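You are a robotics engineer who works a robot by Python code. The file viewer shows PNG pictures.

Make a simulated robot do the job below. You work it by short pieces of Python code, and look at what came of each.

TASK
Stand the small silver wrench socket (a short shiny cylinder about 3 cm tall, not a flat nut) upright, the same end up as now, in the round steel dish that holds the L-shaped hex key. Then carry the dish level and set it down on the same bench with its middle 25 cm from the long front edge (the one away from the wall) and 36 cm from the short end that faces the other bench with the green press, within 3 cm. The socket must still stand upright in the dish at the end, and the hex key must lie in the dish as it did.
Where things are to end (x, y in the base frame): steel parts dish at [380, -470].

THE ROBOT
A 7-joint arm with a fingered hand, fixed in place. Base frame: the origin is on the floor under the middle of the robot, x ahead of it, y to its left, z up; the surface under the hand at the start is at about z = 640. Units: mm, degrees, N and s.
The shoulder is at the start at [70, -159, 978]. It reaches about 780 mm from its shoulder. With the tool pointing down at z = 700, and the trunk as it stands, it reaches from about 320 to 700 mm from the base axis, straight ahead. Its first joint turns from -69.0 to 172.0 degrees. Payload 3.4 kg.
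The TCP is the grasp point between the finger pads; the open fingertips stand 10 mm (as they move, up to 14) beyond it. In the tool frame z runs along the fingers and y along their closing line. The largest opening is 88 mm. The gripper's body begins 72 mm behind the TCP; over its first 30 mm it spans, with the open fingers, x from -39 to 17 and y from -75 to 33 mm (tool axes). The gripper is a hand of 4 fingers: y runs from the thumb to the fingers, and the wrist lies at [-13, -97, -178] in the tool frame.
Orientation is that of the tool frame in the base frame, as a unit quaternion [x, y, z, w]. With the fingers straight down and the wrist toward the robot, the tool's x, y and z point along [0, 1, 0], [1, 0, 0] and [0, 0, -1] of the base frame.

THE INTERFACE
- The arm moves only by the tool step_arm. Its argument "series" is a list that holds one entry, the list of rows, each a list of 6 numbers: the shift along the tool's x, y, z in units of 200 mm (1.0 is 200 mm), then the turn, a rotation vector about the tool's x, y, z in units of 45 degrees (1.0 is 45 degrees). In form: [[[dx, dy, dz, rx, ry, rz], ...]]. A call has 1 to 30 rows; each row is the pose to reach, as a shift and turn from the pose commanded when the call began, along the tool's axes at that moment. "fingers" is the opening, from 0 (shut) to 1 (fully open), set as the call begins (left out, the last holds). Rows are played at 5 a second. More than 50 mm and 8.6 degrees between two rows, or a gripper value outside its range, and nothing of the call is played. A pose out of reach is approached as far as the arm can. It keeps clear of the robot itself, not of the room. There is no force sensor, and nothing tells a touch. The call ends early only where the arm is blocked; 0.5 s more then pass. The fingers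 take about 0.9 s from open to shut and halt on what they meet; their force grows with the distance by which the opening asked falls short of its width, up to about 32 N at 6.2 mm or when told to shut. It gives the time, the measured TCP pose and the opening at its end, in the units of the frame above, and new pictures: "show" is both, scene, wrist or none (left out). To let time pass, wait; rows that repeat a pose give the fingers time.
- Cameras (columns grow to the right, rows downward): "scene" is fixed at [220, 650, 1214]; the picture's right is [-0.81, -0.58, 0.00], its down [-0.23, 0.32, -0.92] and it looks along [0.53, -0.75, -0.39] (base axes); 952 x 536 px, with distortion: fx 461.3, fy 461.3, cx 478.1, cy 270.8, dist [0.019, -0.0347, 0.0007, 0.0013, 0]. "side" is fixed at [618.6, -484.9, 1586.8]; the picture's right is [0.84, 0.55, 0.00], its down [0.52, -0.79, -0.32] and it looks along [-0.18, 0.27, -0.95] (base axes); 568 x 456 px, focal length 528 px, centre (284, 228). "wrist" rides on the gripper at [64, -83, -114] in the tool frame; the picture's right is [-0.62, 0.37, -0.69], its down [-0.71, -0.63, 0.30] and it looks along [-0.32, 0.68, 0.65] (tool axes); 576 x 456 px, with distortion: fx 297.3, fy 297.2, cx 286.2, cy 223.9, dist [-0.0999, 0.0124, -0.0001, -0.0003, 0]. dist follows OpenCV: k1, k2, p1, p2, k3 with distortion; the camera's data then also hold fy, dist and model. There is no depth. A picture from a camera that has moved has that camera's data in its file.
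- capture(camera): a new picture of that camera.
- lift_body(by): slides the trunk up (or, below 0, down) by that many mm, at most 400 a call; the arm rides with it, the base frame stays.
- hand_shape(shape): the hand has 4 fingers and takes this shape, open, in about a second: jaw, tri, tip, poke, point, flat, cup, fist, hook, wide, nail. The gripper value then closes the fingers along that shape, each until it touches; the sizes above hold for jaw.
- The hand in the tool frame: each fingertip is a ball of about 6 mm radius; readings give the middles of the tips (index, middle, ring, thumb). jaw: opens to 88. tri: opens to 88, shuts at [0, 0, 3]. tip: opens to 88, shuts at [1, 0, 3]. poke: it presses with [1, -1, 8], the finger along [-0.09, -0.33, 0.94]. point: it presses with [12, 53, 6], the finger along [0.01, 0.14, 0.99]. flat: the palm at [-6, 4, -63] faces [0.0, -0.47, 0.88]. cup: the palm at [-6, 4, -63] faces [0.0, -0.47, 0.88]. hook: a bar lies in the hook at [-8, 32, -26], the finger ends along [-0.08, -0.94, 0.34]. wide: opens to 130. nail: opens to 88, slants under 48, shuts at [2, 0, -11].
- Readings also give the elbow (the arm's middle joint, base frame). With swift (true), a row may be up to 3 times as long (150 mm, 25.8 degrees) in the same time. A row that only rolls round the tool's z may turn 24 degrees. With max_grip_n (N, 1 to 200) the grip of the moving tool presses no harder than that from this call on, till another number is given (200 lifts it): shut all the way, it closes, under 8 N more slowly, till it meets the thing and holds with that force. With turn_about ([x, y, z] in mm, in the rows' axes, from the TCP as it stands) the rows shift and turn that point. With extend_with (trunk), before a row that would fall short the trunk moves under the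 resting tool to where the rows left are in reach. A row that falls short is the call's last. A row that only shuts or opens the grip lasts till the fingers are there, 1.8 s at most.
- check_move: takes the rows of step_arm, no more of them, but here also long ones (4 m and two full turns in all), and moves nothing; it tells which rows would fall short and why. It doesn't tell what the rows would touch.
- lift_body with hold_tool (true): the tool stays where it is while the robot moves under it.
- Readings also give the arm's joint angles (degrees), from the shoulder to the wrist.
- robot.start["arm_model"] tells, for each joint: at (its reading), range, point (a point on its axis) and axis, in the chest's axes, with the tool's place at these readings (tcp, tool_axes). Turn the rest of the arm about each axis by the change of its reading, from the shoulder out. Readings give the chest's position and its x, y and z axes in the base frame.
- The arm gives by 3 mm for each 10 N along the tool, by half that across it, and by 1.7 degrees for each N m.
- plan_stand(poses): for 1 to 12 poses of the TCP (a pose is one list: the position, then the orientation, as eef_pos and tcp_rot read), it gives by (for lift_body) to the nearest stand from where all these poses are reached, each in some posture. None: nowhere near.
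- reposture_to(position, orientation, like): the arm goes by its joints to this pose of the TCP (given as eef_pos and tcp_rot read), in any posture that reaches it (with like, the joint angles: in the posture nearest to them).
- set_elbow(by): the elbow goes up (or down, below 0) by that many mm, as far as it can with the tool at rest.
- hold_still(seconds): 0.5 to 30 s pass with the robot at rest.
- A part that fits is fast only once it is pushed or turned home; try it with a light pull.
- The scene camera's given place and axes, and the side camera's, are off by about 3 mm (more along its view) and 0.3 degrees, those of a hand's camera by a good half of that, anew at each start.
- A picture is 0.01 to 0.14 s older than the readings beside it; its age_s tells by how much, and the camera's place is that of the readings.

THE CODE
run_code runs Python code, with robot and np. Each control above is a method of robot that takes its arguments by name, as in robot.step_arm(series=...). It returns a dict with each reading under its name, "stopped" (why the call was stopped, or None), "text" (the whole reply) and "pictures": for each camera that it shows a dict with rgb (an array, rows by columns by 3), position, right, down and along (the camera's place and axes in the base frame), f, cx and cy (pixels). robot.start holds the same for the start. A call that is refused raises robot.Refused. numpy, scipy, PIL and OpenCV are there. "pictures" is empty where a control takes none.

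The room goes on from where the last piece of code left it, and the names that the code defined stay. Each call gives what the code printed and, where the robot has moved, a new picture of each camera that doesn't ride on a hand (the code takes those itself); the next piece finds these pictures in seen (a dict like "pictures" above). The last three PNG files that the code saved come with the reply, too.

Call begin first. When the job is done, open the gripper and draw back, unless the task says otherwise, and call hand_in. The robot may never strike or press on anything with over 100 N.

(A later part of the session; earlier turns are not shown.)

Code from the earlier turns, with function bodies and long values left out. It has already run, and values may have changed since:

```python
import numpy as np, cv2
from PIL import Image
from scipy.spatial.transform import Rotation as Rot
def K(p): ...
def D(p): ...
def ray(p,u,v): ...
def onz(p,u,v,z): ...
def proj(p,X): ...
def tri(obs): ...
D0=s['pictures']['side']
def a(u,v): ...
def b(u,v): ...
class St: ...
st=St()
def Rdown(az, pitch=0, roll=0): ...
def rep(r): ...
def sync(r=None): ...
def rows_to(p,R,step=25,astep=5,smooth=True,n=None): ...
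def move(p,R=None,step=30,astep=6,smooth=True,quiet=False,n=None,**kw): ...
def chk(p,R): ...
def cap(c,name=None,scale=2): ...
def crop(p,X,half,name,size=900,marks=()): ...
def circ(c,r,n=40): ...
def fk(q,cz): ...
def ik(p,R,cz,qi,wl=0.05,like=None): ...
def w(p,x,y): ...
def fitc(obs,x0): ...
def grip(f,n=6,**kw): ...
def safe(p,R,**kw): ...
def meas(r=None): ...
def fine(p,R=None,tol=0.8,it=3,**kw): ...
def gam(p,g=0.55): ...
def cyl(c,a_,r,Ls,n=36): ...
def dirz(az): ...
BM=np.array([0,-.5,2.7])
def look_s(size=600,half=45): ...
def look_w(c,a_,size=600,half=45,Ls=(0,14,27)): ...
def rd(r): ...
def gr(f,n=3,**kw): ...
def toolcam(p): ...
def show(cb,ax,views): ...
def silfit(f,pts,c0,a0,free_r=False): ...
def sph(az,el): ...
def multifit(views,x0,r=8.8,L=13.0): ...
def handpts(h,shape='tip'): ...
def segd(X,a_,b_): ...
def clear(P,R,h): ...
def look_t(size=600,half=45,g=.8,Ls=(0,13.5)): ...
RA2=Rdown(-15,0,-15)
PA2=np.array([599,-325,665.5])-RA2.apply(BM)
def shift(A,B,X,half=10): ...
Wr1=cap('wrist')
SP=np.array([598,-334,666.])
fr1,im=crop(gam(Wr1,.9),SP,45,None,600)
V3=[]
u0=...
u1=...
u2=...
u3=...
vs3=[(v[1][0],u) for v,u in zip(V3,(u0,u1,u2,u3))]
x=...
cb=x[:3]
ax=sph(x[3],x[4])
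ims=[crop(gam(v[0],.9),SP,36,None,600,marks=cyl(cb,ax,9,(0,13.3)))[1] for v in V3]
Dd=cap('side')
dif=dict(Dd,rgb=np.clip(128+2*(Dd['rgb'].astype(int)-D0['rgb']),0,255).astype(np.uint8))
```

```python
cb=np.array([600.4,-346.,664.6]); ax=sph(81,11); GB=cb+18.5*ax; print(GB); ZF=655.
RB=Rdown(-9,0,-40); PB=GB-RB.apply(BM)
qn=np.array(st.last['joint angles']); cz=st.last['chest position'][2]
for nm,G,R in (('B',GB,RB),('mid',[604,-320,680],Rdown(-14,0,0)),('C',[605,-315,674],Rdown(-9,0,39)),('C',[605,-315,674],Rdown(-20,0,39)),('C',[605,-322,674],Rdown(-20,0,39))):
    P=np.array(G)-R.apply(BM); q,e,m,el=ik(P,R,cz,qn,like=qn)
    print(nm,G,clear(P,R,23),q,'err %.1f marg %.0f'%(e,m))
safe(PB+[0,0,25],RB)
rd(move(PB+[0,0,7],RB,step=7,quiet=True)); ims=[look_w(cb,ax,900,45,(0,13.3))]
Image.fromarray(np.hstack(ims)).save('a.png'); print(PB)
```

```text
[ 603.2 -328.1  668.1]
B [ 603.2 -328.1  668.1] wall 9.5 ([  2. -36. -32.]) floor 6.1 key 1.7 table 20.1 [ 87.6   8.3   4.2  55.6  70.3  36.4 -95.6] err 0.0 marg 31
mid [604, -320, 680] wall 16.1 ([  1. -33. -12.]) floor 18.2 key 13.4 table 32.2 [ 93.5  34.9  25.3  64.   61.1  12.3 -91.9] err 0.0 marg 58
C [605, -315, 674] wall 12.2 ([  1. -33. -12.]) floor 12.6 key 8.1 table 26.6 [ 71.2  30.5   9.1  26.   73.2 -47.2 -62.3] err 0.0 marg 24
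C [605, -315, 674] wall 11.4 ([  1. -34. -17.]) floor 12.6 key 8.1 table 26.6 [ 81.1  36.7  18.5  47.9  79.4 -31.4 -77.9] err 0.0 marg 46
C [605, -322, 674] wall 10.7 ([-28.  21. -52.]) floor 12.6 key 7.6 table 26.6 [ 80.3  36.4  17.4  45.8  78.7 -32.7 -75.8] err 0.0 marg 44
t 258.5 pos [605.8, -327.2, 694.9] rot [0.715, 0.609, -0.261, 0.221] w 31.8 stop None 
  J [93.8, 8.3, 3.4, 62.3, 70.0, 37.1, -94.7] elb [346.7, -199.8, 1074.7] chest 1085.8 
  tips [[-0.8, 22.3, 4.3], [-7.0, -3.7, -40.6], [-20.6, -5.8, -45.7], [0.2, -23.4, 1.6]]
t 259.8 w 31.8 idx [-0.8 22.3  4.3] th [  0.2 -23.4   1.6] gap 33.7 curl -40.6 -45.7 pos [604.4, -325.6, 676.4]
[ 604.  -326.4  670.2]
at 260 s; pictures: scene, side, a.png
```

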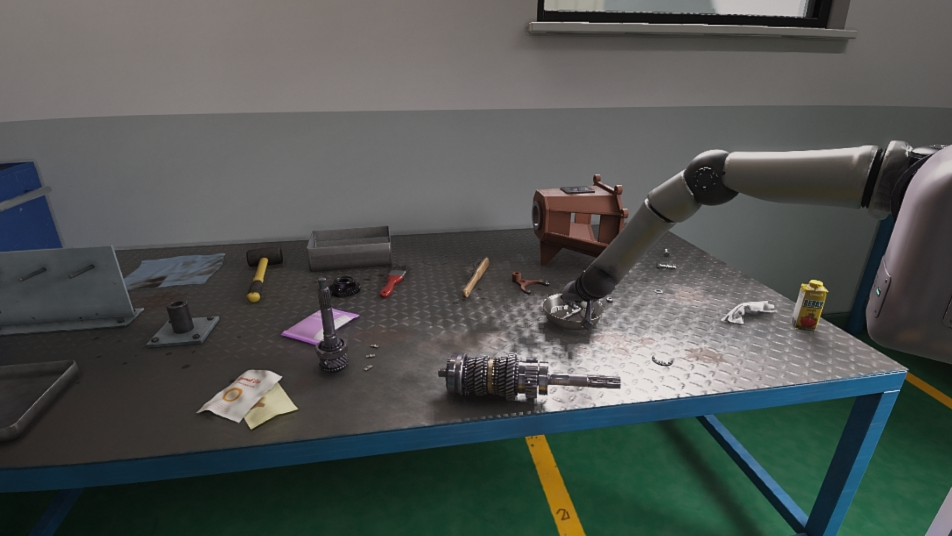

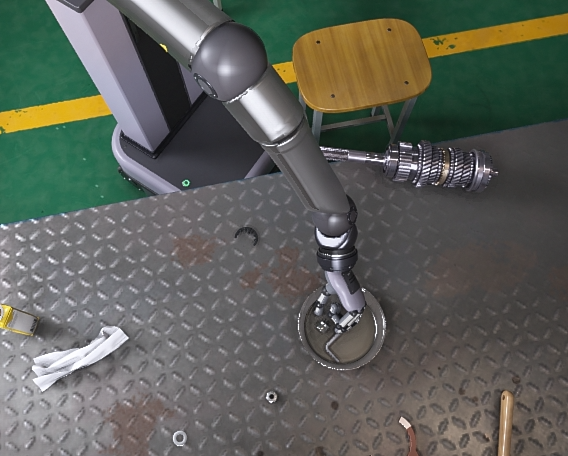

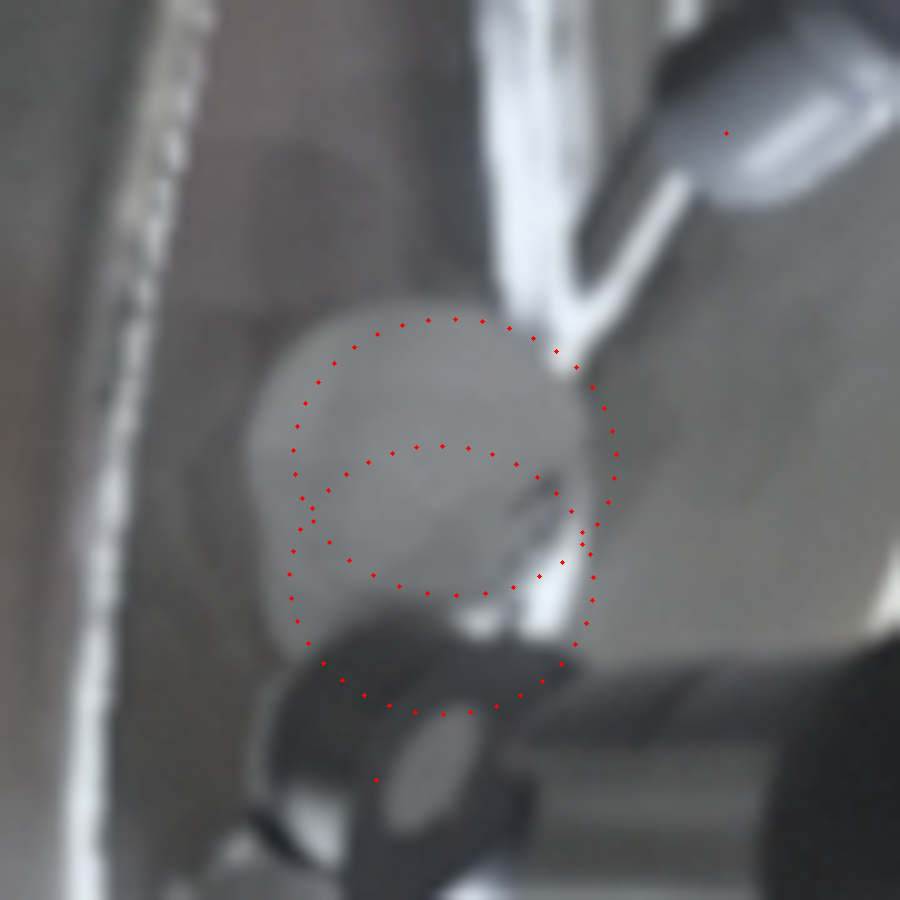

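```python
def refit(f,xy,X):
    o,d=ray(*f(*xy)); return o+d*((X-o)@d)-X
sh=refit(look_w.f,(420,442),cb+13.3*ax); print(sh); cb=cb+sh; GB=cb+18.5*ax
P,Q=meas(); off=st.p-P; print('cmd-meas',off)
PB=GB-RB.apply(BM)
rd(move(PB+off*.5,RB,step=3,quiet=True)); im=look_w(cb,ax,900,45,(0,13.3))
P,Q=meas(); print('G in tool',Q.inv().apply(GB-P))
Image.fromarray(im).save('a.png')
```

```text
[-0.3  0.7 -1.9]
cmd-meas [-0.4 -0.8  0.8]
t 261.1 w 31.8 idx [-0.8 22.3  4.3] th [  0.2 -23.4   1.6] gap 33.7 curl -40.6 -45.7 pos [604.1, -325.8, 668.3]
G in tool [-0.  -0.9  2.7]
at 261 s; pictures: scene, side, a.png
```

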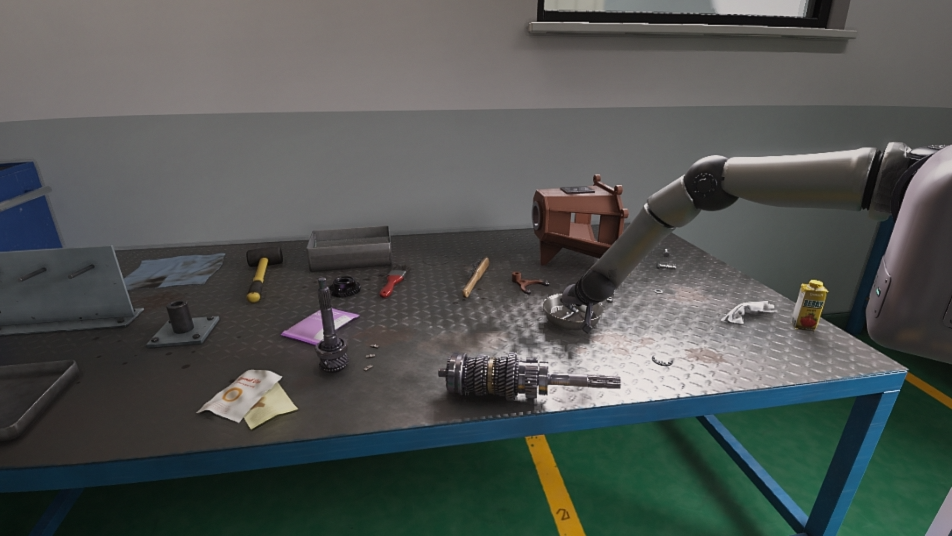

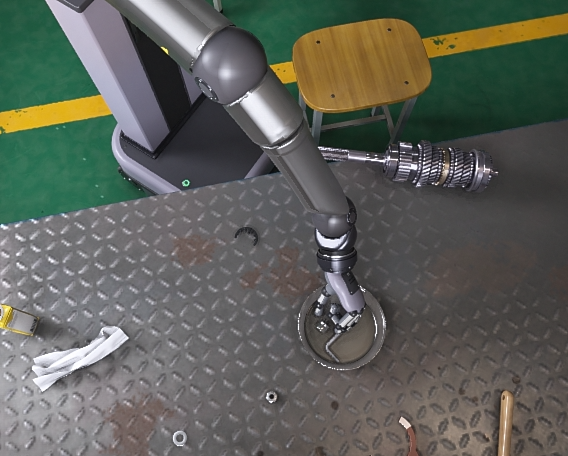

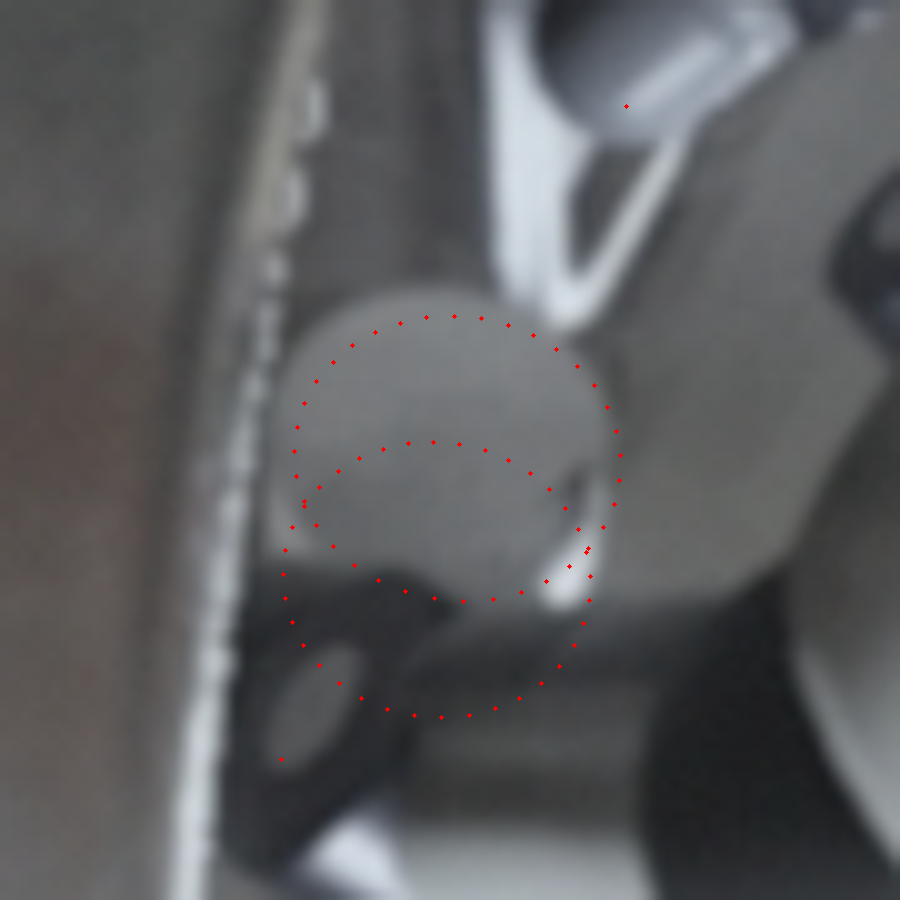

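```python
move(st.p+RB.apply([0,-0.6,0])+[0,0,-0.3],RB,n=2,quiet=True)
P,Q=meas(); cT=Q.inv().apply(cb-P); aT=Q.inv().apply(ax); print(cT,aT)
gr(0.31,2,max_grip_n=3); ims=[look_t()]
gr(0,6,max_grip_n=3); rd(robot.hold_still(seconds=0.5)); gr(0,3,max_grip_n=4.5); ims.append(look_t())
rd(move(st.p+[0,0,7],step=3,quiet=True)); ims.append(look_t())
Image.fromarray(np.hstack(ims)).save('a.png')
fT,_=crop(gam(look_t.T,.8),cT+8*aT,32,'b.png',900)
```

```text
[-12.2  -0.   17.7] [ 0.6 -0.  -0.8]
t 262.8 w 27.4 idx [ 0.3 19.7  2.6] th [  0.1 -19.8   2.2] gap 27.5 curl -38.9 -46.1 pos [603.4, -324.9, 668.6]
t 264.3 w 19.6 idx [-0.3 17.1  4.1] th [  0.3 -16.9   2.5] gap 22.0 curl -44.0 -51.0 pos [603.4, -325.0, 668.5]
t 264.8 w 19.6 idx [-0.3 17.1  4.1] th [  0.3 -16.9   2.5] gap 22.0 curl -44.0 -51.0 pos [603.4, -325.0, 668.5]
t 265.5 w 21.9 idx [ 1.3 15.7  3.4] th [  0.2 -17.4   2.7] gap 21.1 curl -46.1 -52.3 pos [603.4, -325.0, 668.5]
t 266.6 w 21.9 idx [ 1.3 15.7  3.4] th [  0.2 -17.4   2.7] gap 21.1 curl -46.1 -52.3 pos [603.6, -325.3, 673.5]
at 267 s; pictures: scene, side, a.png, b.png
```

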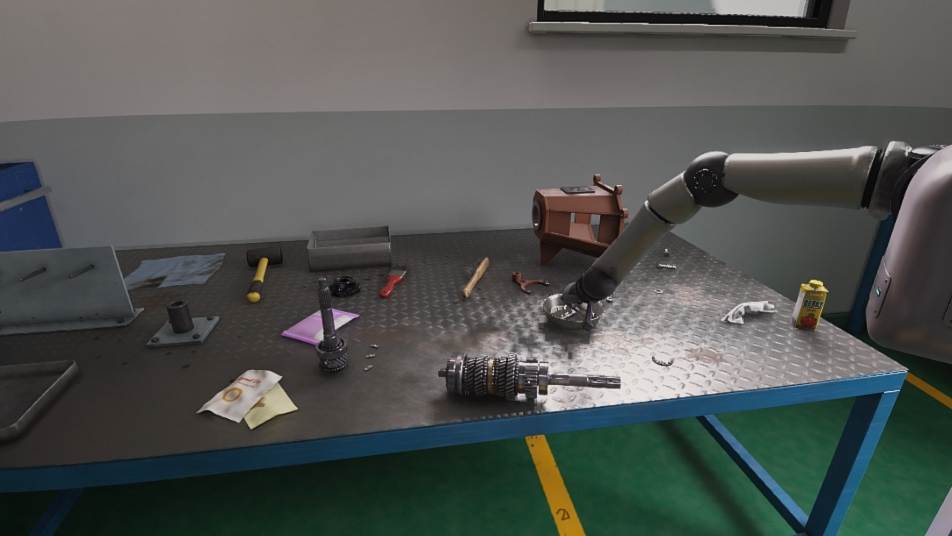

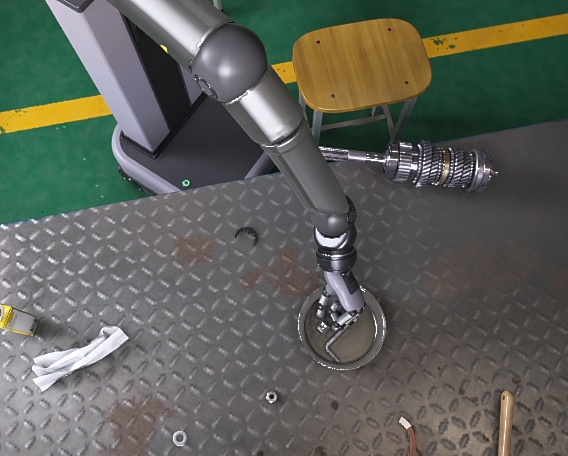

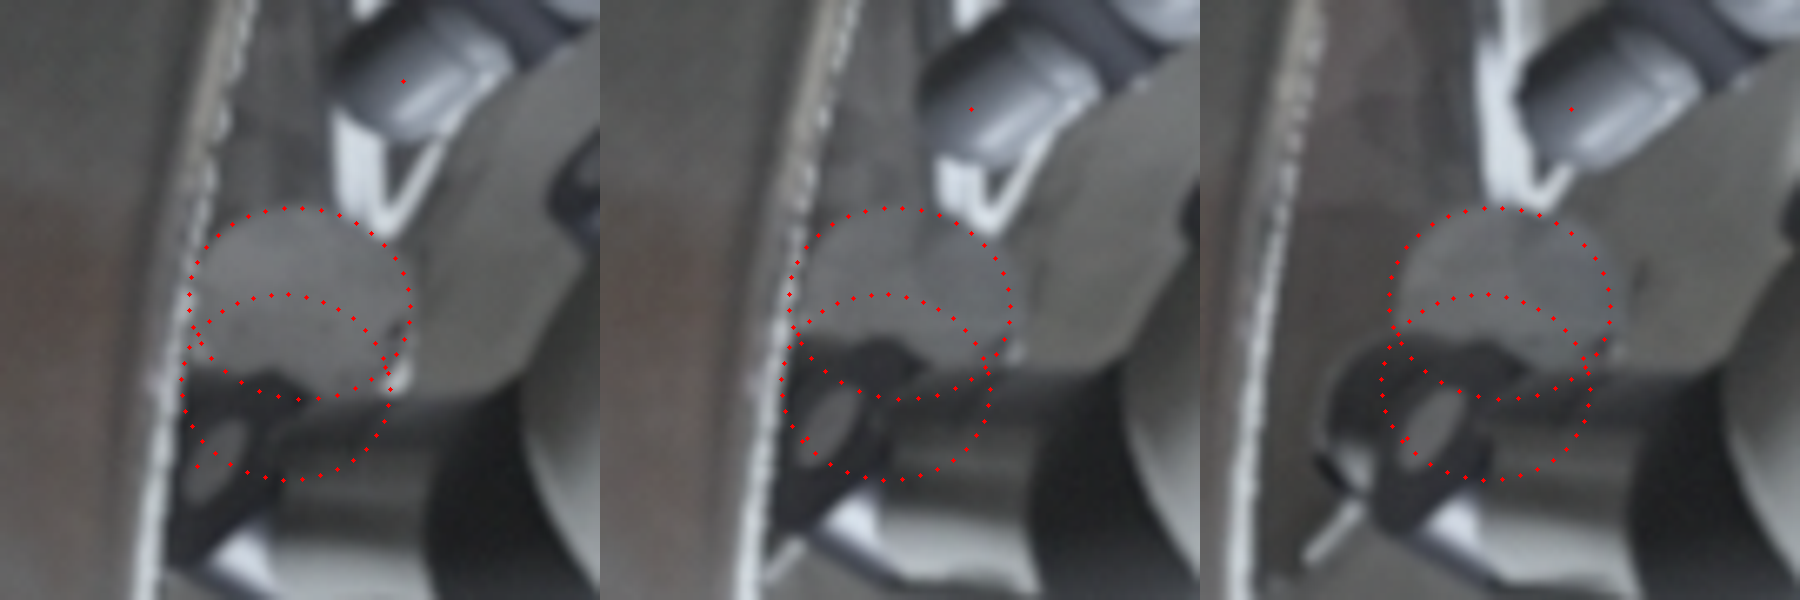

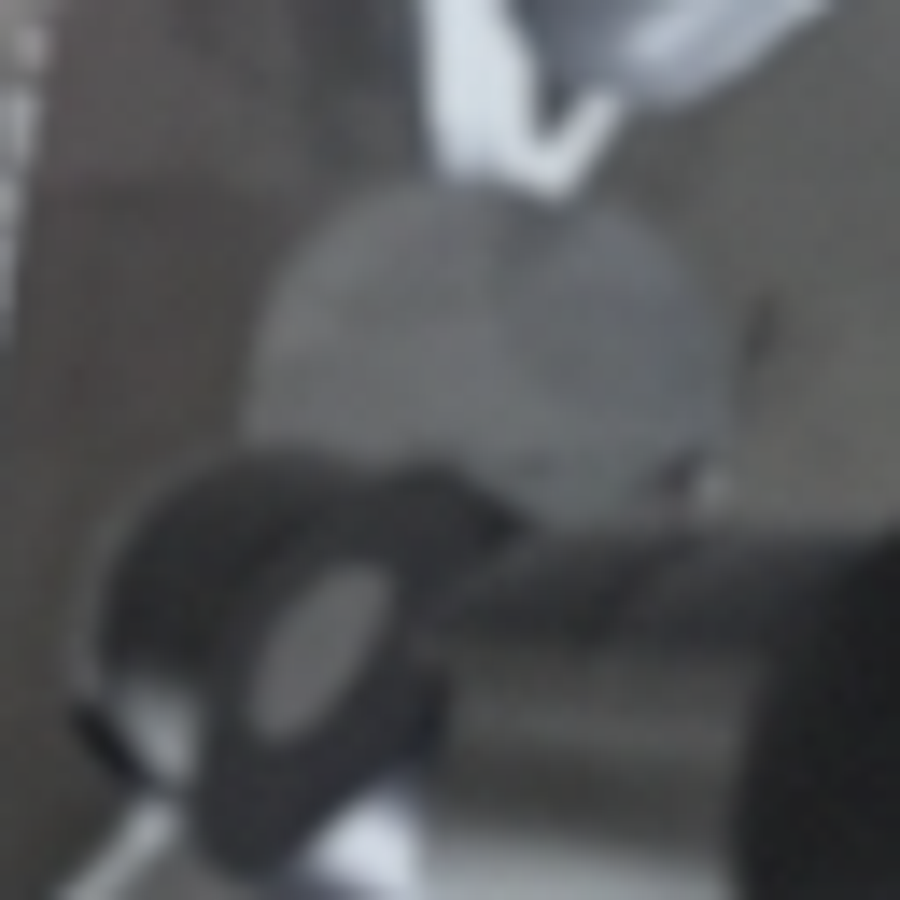

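```python
def upright(Rb,aT):
    wv=Rb.apply(aT); k=np.cross(wv,[0,0,1]); return Rot.from_rotvec(k/np.linalg.norm(k)*np.arcsin(np.linalg.norm(k)))*Rb
RC=upright(Rdown(-20,0,39),aT); print(RC.apply(cT),RC.apply(aT))
PC=np.array([605,-318,655.])-RC.apply(cT); print(PC,clear(PC,RC,23))
def gap(): t=st.last['fingertips']; return t[0][1]-t[3][1]-12
ims=[]
for p,R in (([604,-322,682],Rdown(-12,0,-10)),([604,-320,684],Rdown(-17,0,15)),(PC+[0,0,7],RC)):
    r=safe(p,R,astep=5,quiet=True)
    if r is None: break
    rd(r); print(r['joint angles']); ims.append(look_t())
    if gap()<17: break
Image.fromarray(np.hstack(ims)).save('a.png')
S=cap('scene'); Dd=cap('side'); P,Q=meas(); mk=cyl(P+Q.apply(cT),Q.apply(aT),9,(0,13.3))
Image.fromarray(np.hstack([crop(gam(S,.8),P-[0,0,10],18,None,800)[1],crop(gam(Dd,.7),P-[0,0,10],18,None,800)[1]])).save('b.png')
```

```text
[  0.5   1.7 -21.4] [-0.  0.  1.]
[ 604.5 -319.7  676.4] wall 11.5 ([  1. -34. -17.]) floor 12.9 key 8.3 table 26.9
t 268.9 w 21.9 idx [ 1.3 15.7  3.4] th [  0.2 -17.4   2.7] gap 21.1 curl -46.1 -52.3 pos [604.5, -320.9, 682.3]
[97.2, 23.3, 10.1, 65.7, 57.2, 14.3, -78.7]
t 271.0 w 21.9 idx [ 1.3 15.7  3.4] th [  0.2 -17.4   2.7] gap 21.1 curl -46.1 -52.3 pos [605.8, -319.3, 684.4]
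[92.1, 40.1, 26.8, 62.9, 47.8, -0.6, -72.5]
t 273.0 w 21.9 idx [ 1.3 15.7  3.4] th [  0.2 -17.4   2.7] gap 21.1 curl -46.1 -52.3 pos [604.0, -319.9, 683.2]
[77.6, 46.1, 41.4, 50.9, 52.4, -22.6, -70.5]
at 273 s; pictures: scene, side, a.png, b.png
```

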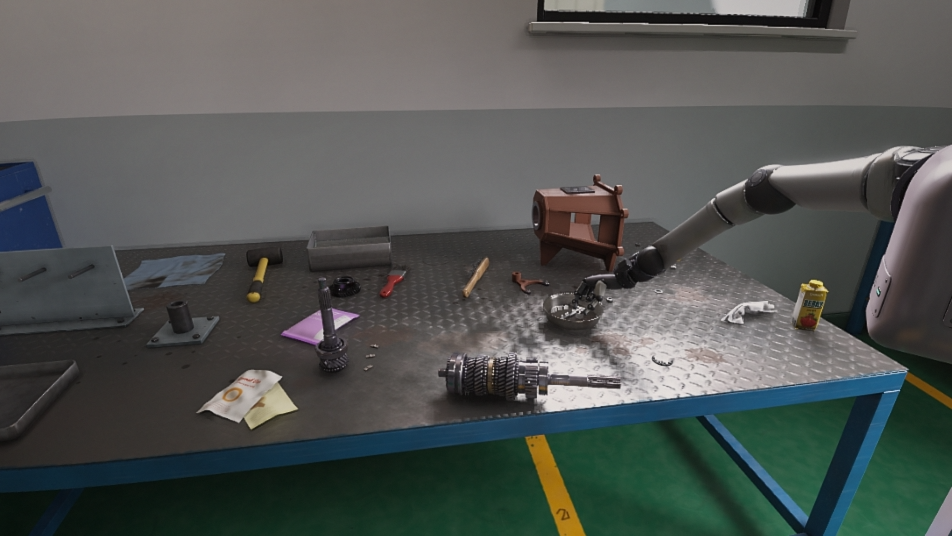

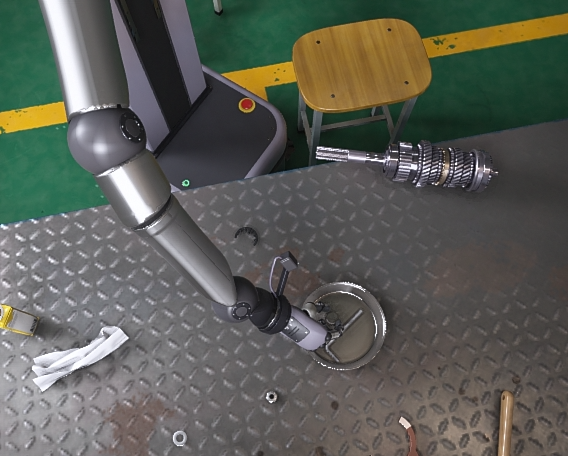

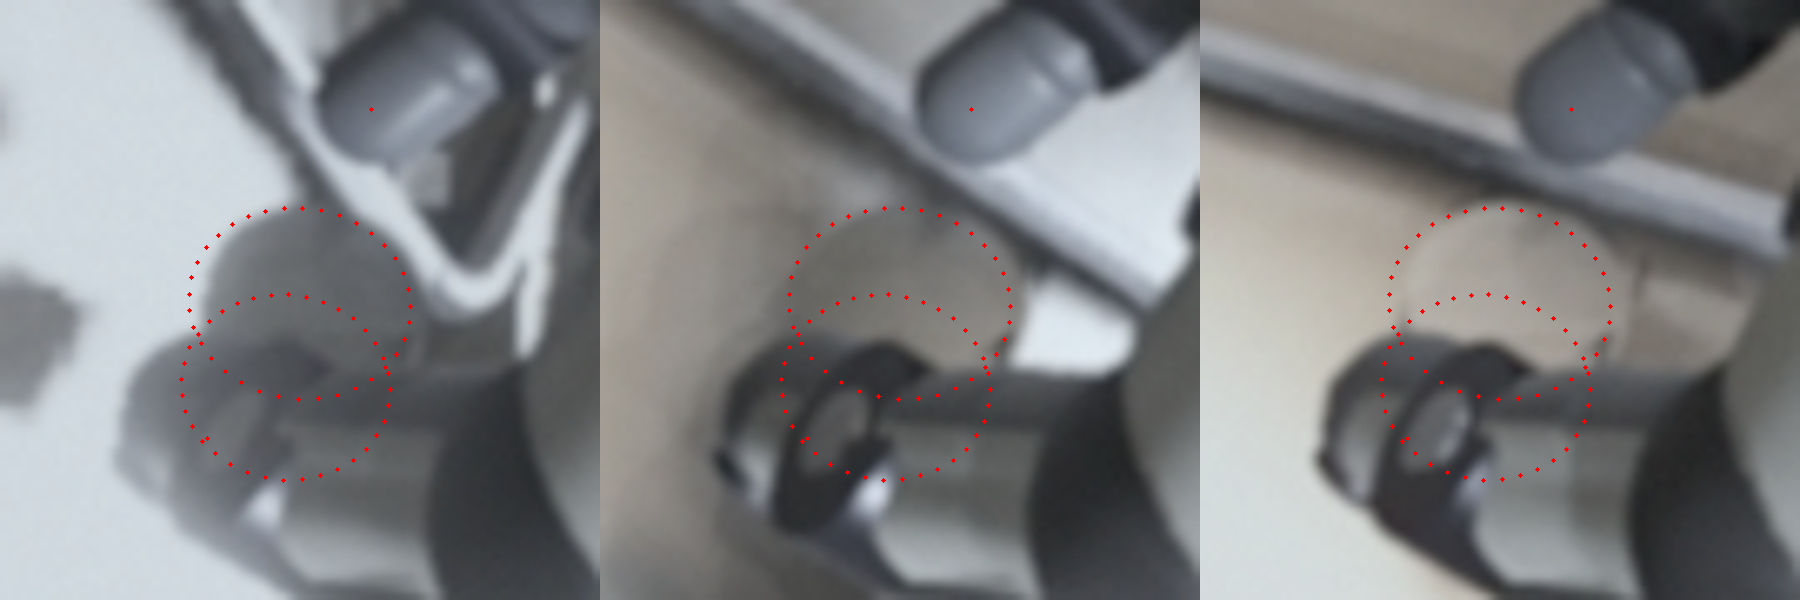

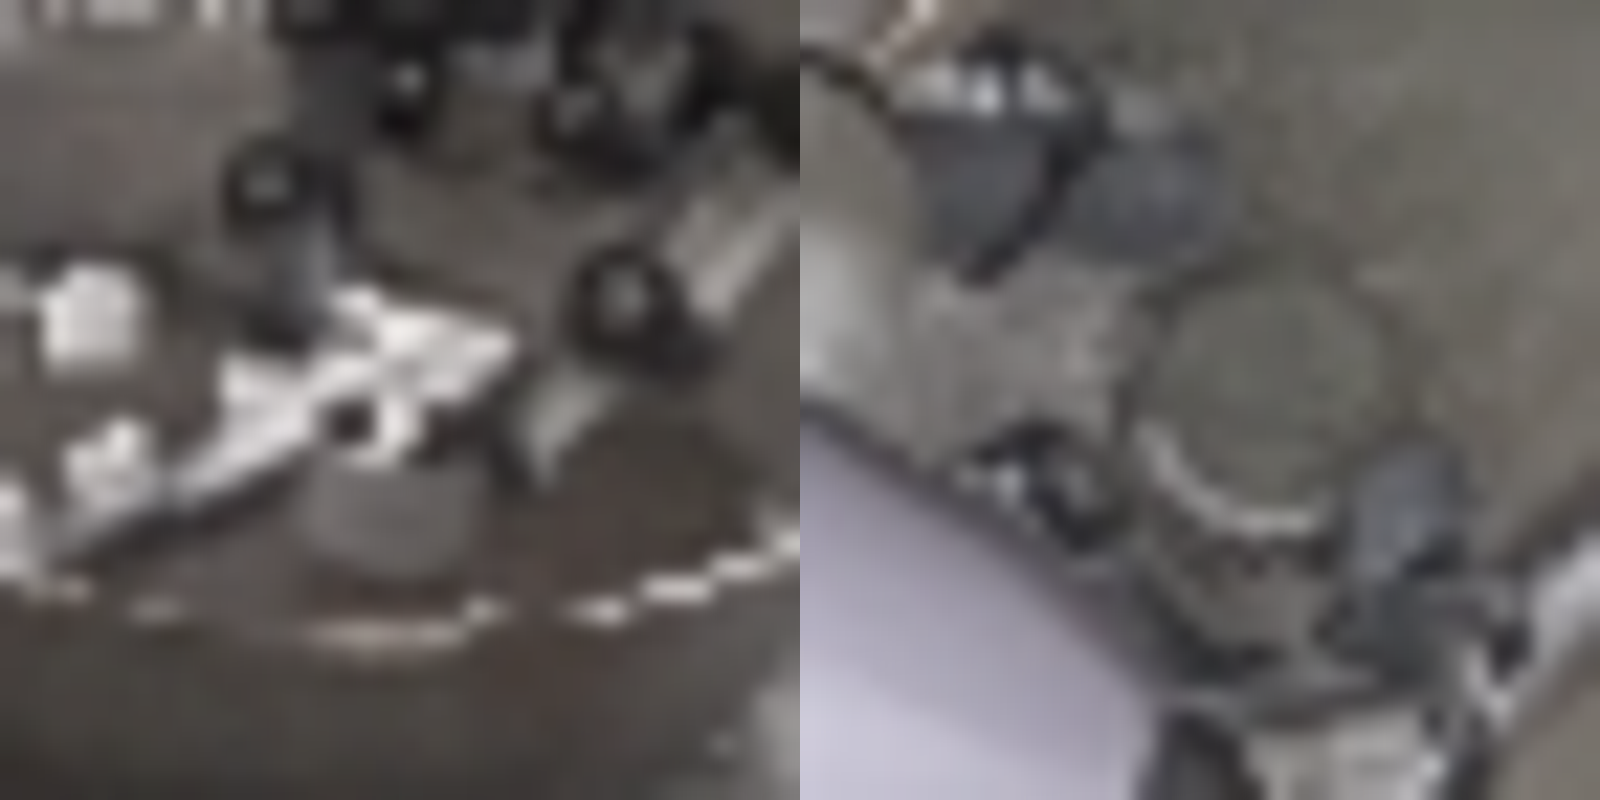

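```python
rd(move(PC+[0,0,3],RC,step=2,quiet=True)); ims=[look_t(450,36)]; Tref=look_t.T
for dz in (1.8,0.6,-0.6):
    rd(move(PC+[0,0,dz],RC,n=2,quiet=True)); ims.append(look_t(450,36))
    print(dz,shift(Tref,look_t.T,[0,15,6],7),shift(Tref,look_t.T,[0,-20,-2]),shift(Tref,look_t.T,cT+13*aT,14))
Image.fromarray(np.hstack(ims)).save('a.png')
```

```text
t 273.9 w 21.9 idx [ 1.3 15.7  3.4] th [  0.2 -17.4   2.7] gap 21.1 curl -46.1 -52.3 pos [603.4, -320.0, 678.2]
t 274.6 w 21.9 idx [ 1.3 15.7  3.4] th [  0.2 -17.4   2.7] gap 21.1 curl -46.1 -52.3 pos [603.8, -319.7, 677.7]
1.8 (array([ 0.2, -1.5]), 0.93) (array([0., 0.]), 1.0) (array([0., 0.]), 1.0)
t 275.2 w 22.3 idx [ 1.3 15.7  3.4] th [  0.2 -17.4   2.7] gap 21.1 curl -46.1 -52.3 pos [605.5, -320.5, 677.6]
0.6 (array([ 0.2, -1.5]), 0.93) (array([ 0. , -0.2]), 1.0) (array([0., 0.]), 1.0)
t 275.8 w 22.3 idx [ 1.3 15.7  3.4] th [  0.2 -17.4   2.7] gap 21.1 curl -46.1 -52.3 pos [606.3, -320.5, 677.0]
-0.6 (array([ 0.2, -1.7]), 0.94) (array([-0.2, -0.2]), 0.99) (array([ 0. , -0.2]), 0.99)
at 276 s; pictures: scene, side, a.png
```

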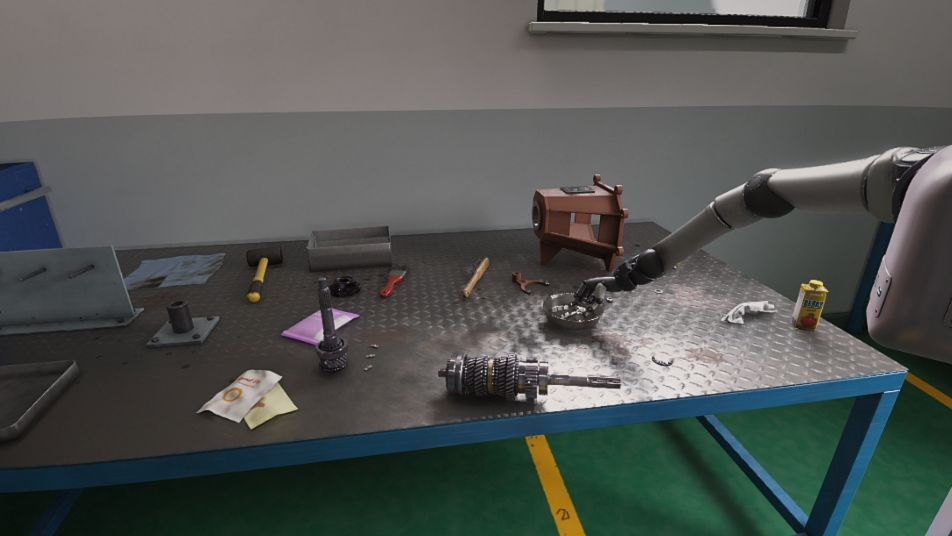

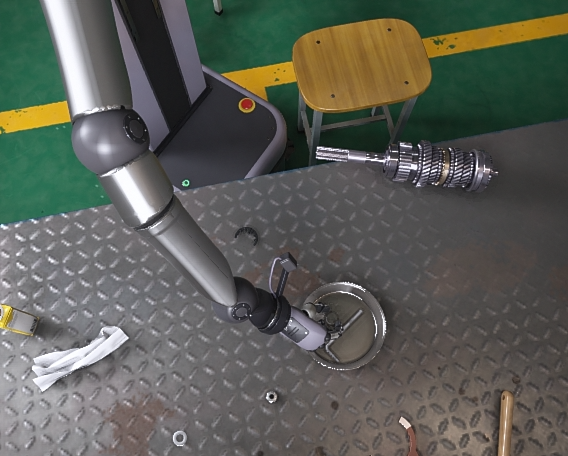

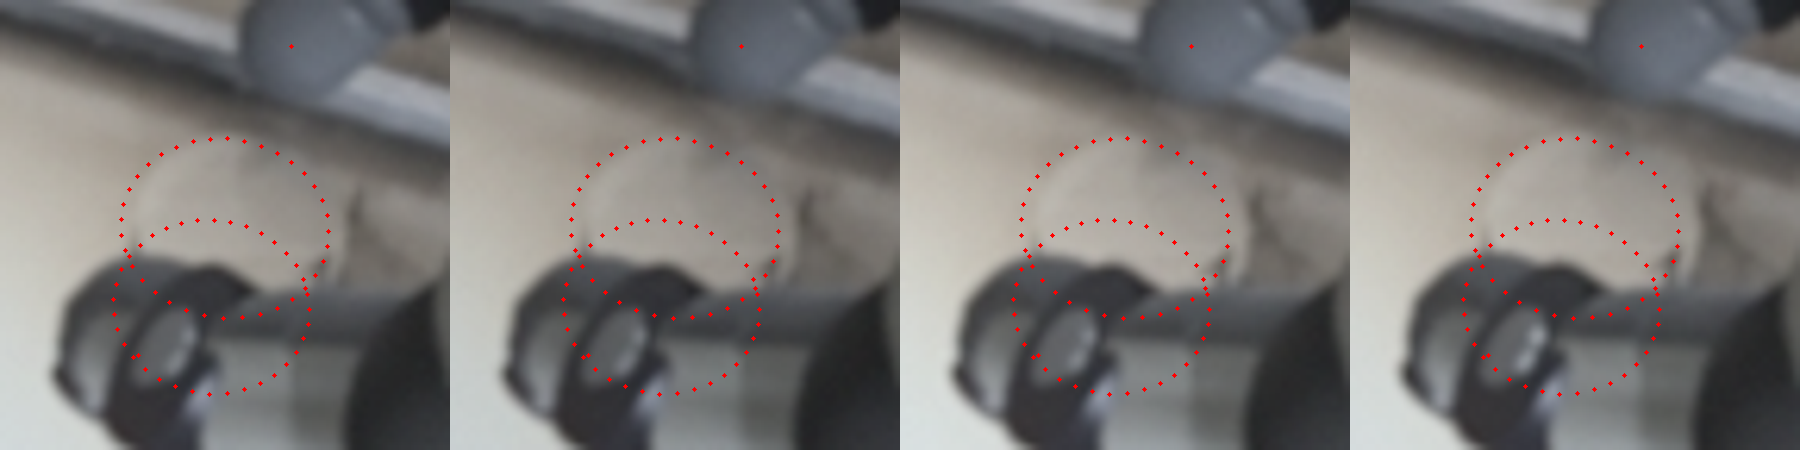

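```python
rd(move(PC+[0,0,-1.4],RC,n=2,quiet=True)); ims=[ims[0],look_t(450,36)]
print(shift(Tref,look_t.T,[0,-20,-2]),shift(Tref,look_t.T,cT+13*aT,14),shift(Tref,look_t.T,[0,22,-4],9))
S2=cap('scene'); Dd2=cap('side')
ims+= [crop(gam(S2,.8),P-[0,0,14],18,None,450)[1],crop(gam(Dd2,.7),P-[0,0,14],18,None,450)[1]]
Image.fromarray(np.hstack(ims)).save('a.png')
```

```text
t 276.4 w 22.9 idx [ 1.3 15.7  3.4] th [  0.8 -16.7   2.2] gap 20.4 curl -46.1 -52.3 pos [606.0, -320.1, 676.7]
(array([-0.3, -0.7]), 0.99) (array([ 0. , -0.7]), 0.99) (array([ 0. , -0.2]), 0.99)
at 276 s; pictures: scene, side, a.png
```

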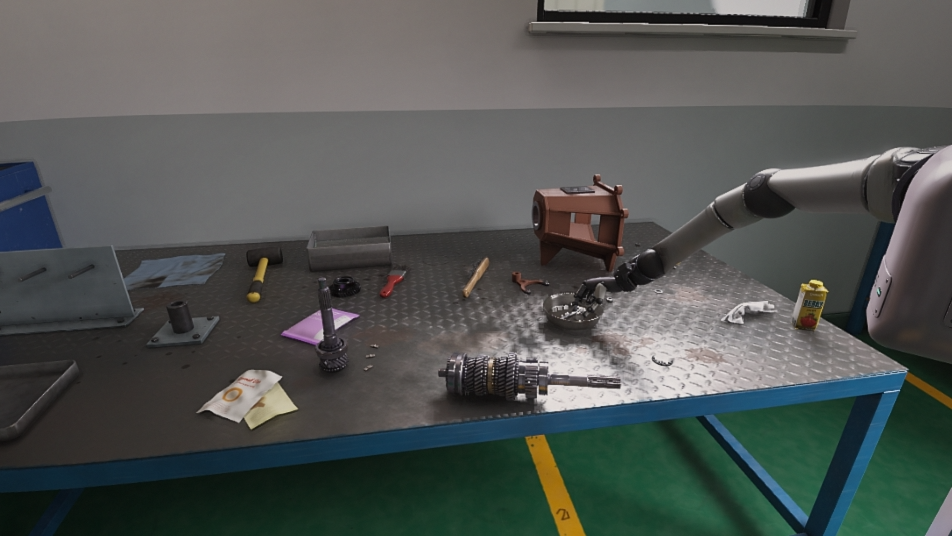

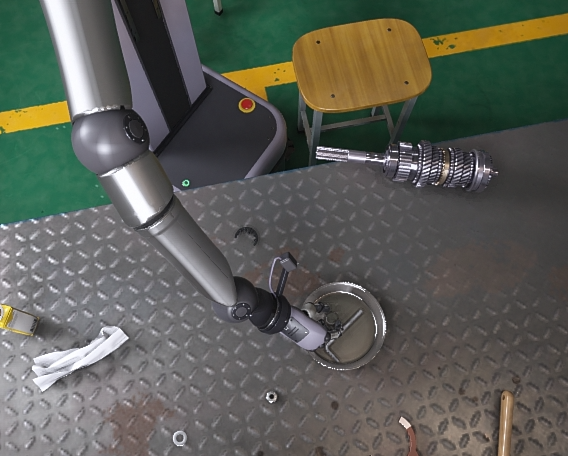

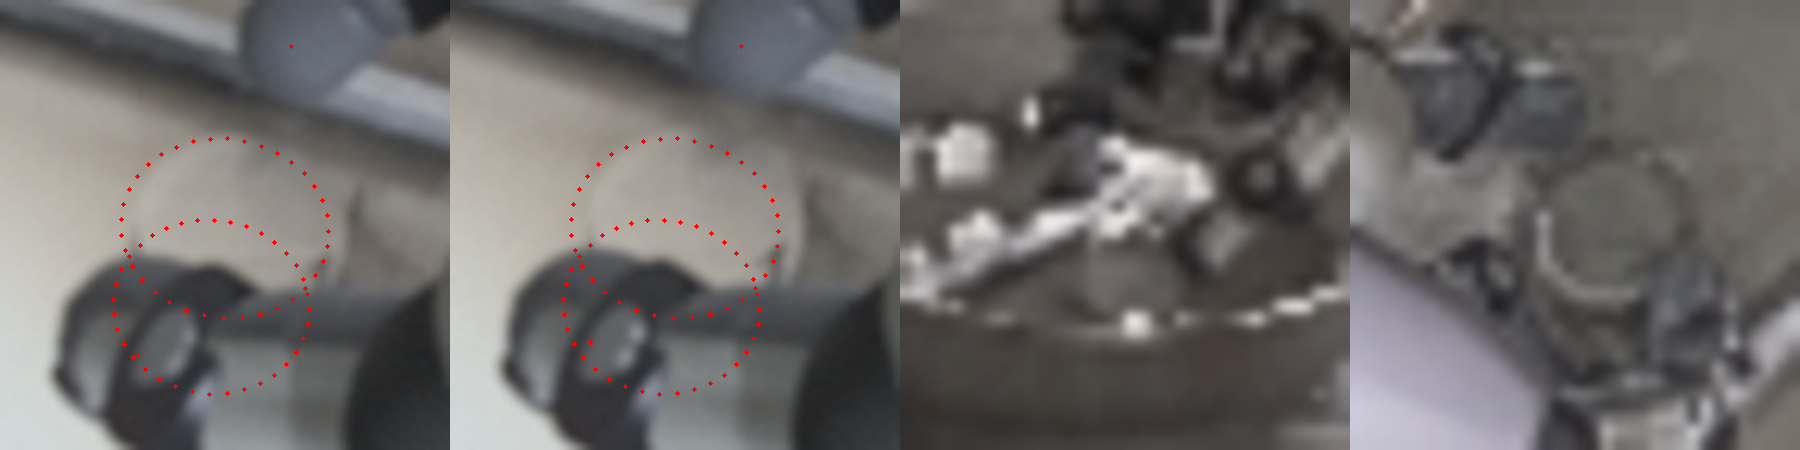

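```python
rd(move(PC+[0,0,-0.2],RC,n=2,quiet=True))
gr(0,3,max_grip_n=2); ims=[look_t()]
gr(.31,4); rd(robot.hold_still(seconds=0.5)); ims.append(look_t())
gr(.39,4); rd(robot.hold_still(seconds=1)); ims.append(look_t())
Image.fromarray(np.hstack(ims)).save('a.png')
```

```text
t 276.9 w 22.9 idx [ 1.3 15.7  3.4] th [  0.8 -16.7   2.2] gap 20.4 curl -46.1 -52.3 pos [606.0, -320.0, 676.7]
t 278.1 w 19.8 idx [ 0.2 17.4  4. ] th [ -0.3 -16.6   1.6] gap 22.0 curl -43.7 -51.0 pos [603.5, -320.8, 675.2]
t 279.7 w 27.8 idx [ 0.4 19.4  3. ] th [  0.1 -19.6   2.9] gap 27.0 curl -40.5 -47.6 pos [604.7, -319.7, 675.4]
t 280.2 w 27.8 idx [ 0.4 19.4  3. ] th [  0.1 -19.6   2.9] gap 27.0 curl -40.5 -47.6 pos [604.6, -319.7, 675.4]
t 281.4 w 33.7 idx [-0.5 23.9  2.9] th [ -0.3 -23.7   3.8] gap 35.6 curl -40.5 -47.6 pos [604.6, -319.7, 675.3]
t 282.4 w 33.7 idx [-0.5 23.9  2.9] th [ -0.3 -23.7   3.8] gap 35.6 curl -40.5 -47.6 pos [604.6, -319.7, 675.3]
at 282 s; pictures: scene, side, a.png
```

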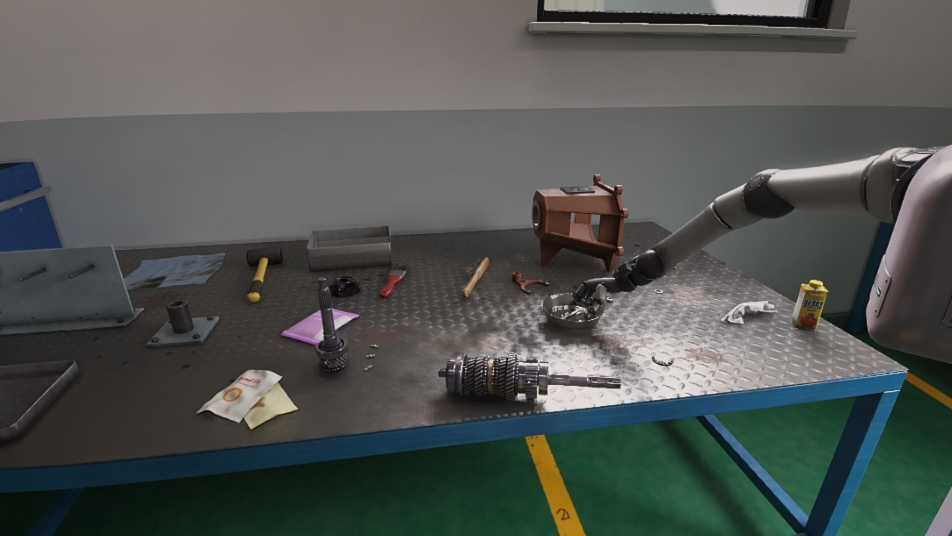

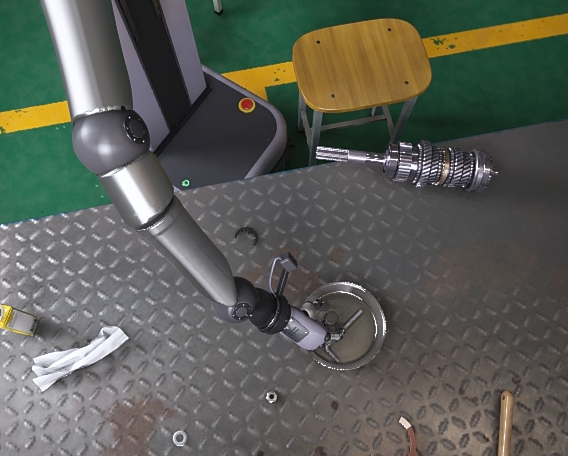

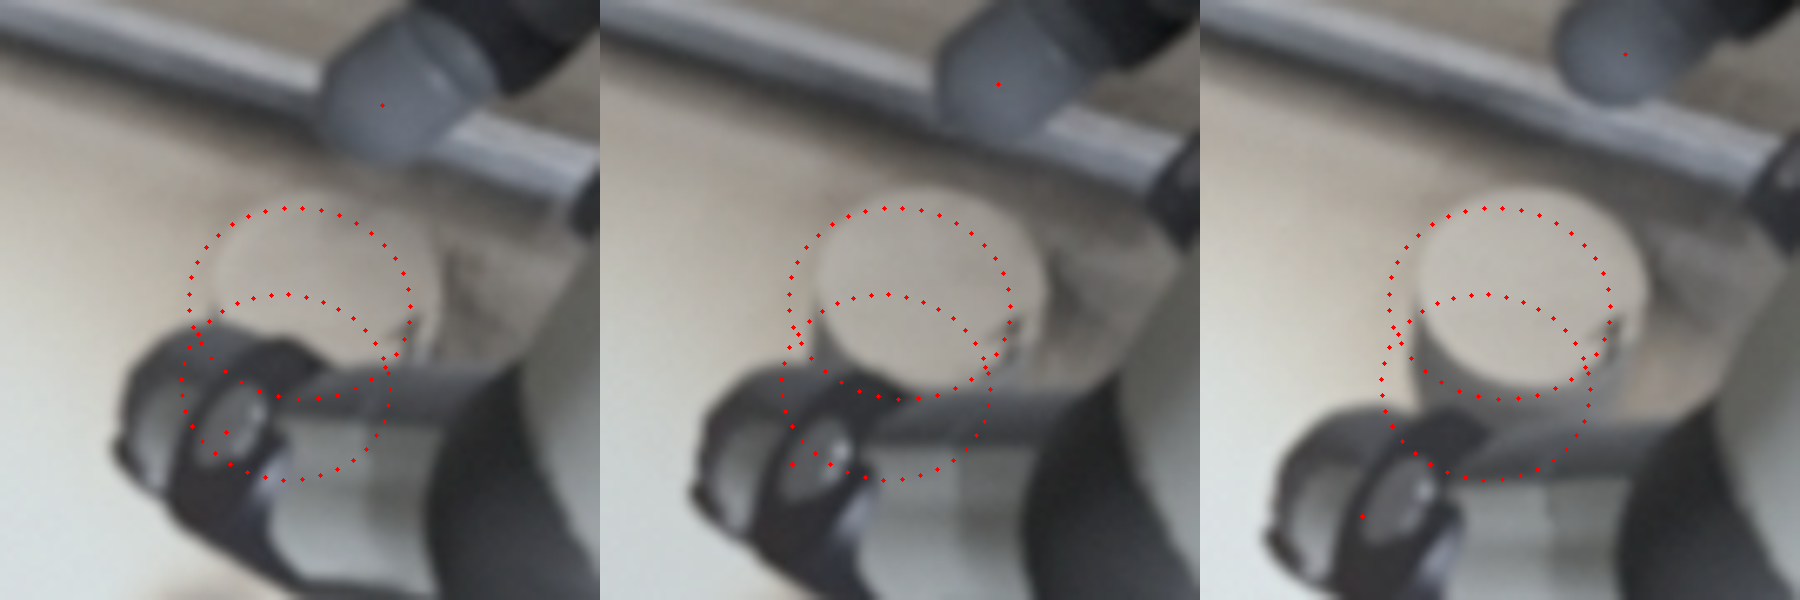

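```python
gr(.45,3)
rd(move(st.p+[0,0,15],step=5,quiet=True)); rd(move(st.p+[0,0,35],step=12,quiet=True))
SP=np.array([606,-320,663.])
V4=[]
for p,R in (([590,-360,720],Rdown(-20,0,25)),([600,-350,720],Rdown(-23,0,-35))):
    r=safe(p,R,quiet=True)
    if r is None: continue
    print(r['joint angles'],r['elbow'])
    W=cap('wrist'); V4.append((W,crop(gam(W,.9),SP,40,None,800)))
Image.fromarray(np.hstack([v[1][1] for v in V4])).save('a.png')
Image.fromarray(V4[0][0]['rgb']).resize((1152,912),Image.LANCZOS).save('b.png')
```

```text
t 283.4 w 38.8 idx [-0.2 25.   3.3] th [  0.  -25.8   2.7] gap 38.8 curl -40.5 -47.6 pos [604.6, -319.7, 675.4]
t 284.7 w 38.8 idx [-0.2 25.   3.3] th [  0.  -25.8   2.7] gap 38.8 curl -40.5 -47.6 pos [605.9, -320.0, 690.9]
t 286.0 w 38.8 idx [-0.2 25.   3.3] th [  0.  -25.8   2.7] gap 38.8 curl -40.5 -47.6 pos [604.9, -319.7, 725.6]
[96.4, 49.6, 26.2, 64.6, 42.5, -10.6, -66.0] [261.9, -363.0, 1080.0]
[70.9, -22.8, -80.6, 59.8, 58.4, -24.2, 0.8] [322.1, -77.1, 992.3]
at 291 s; pictures: scene, side, a.png, b.png
```

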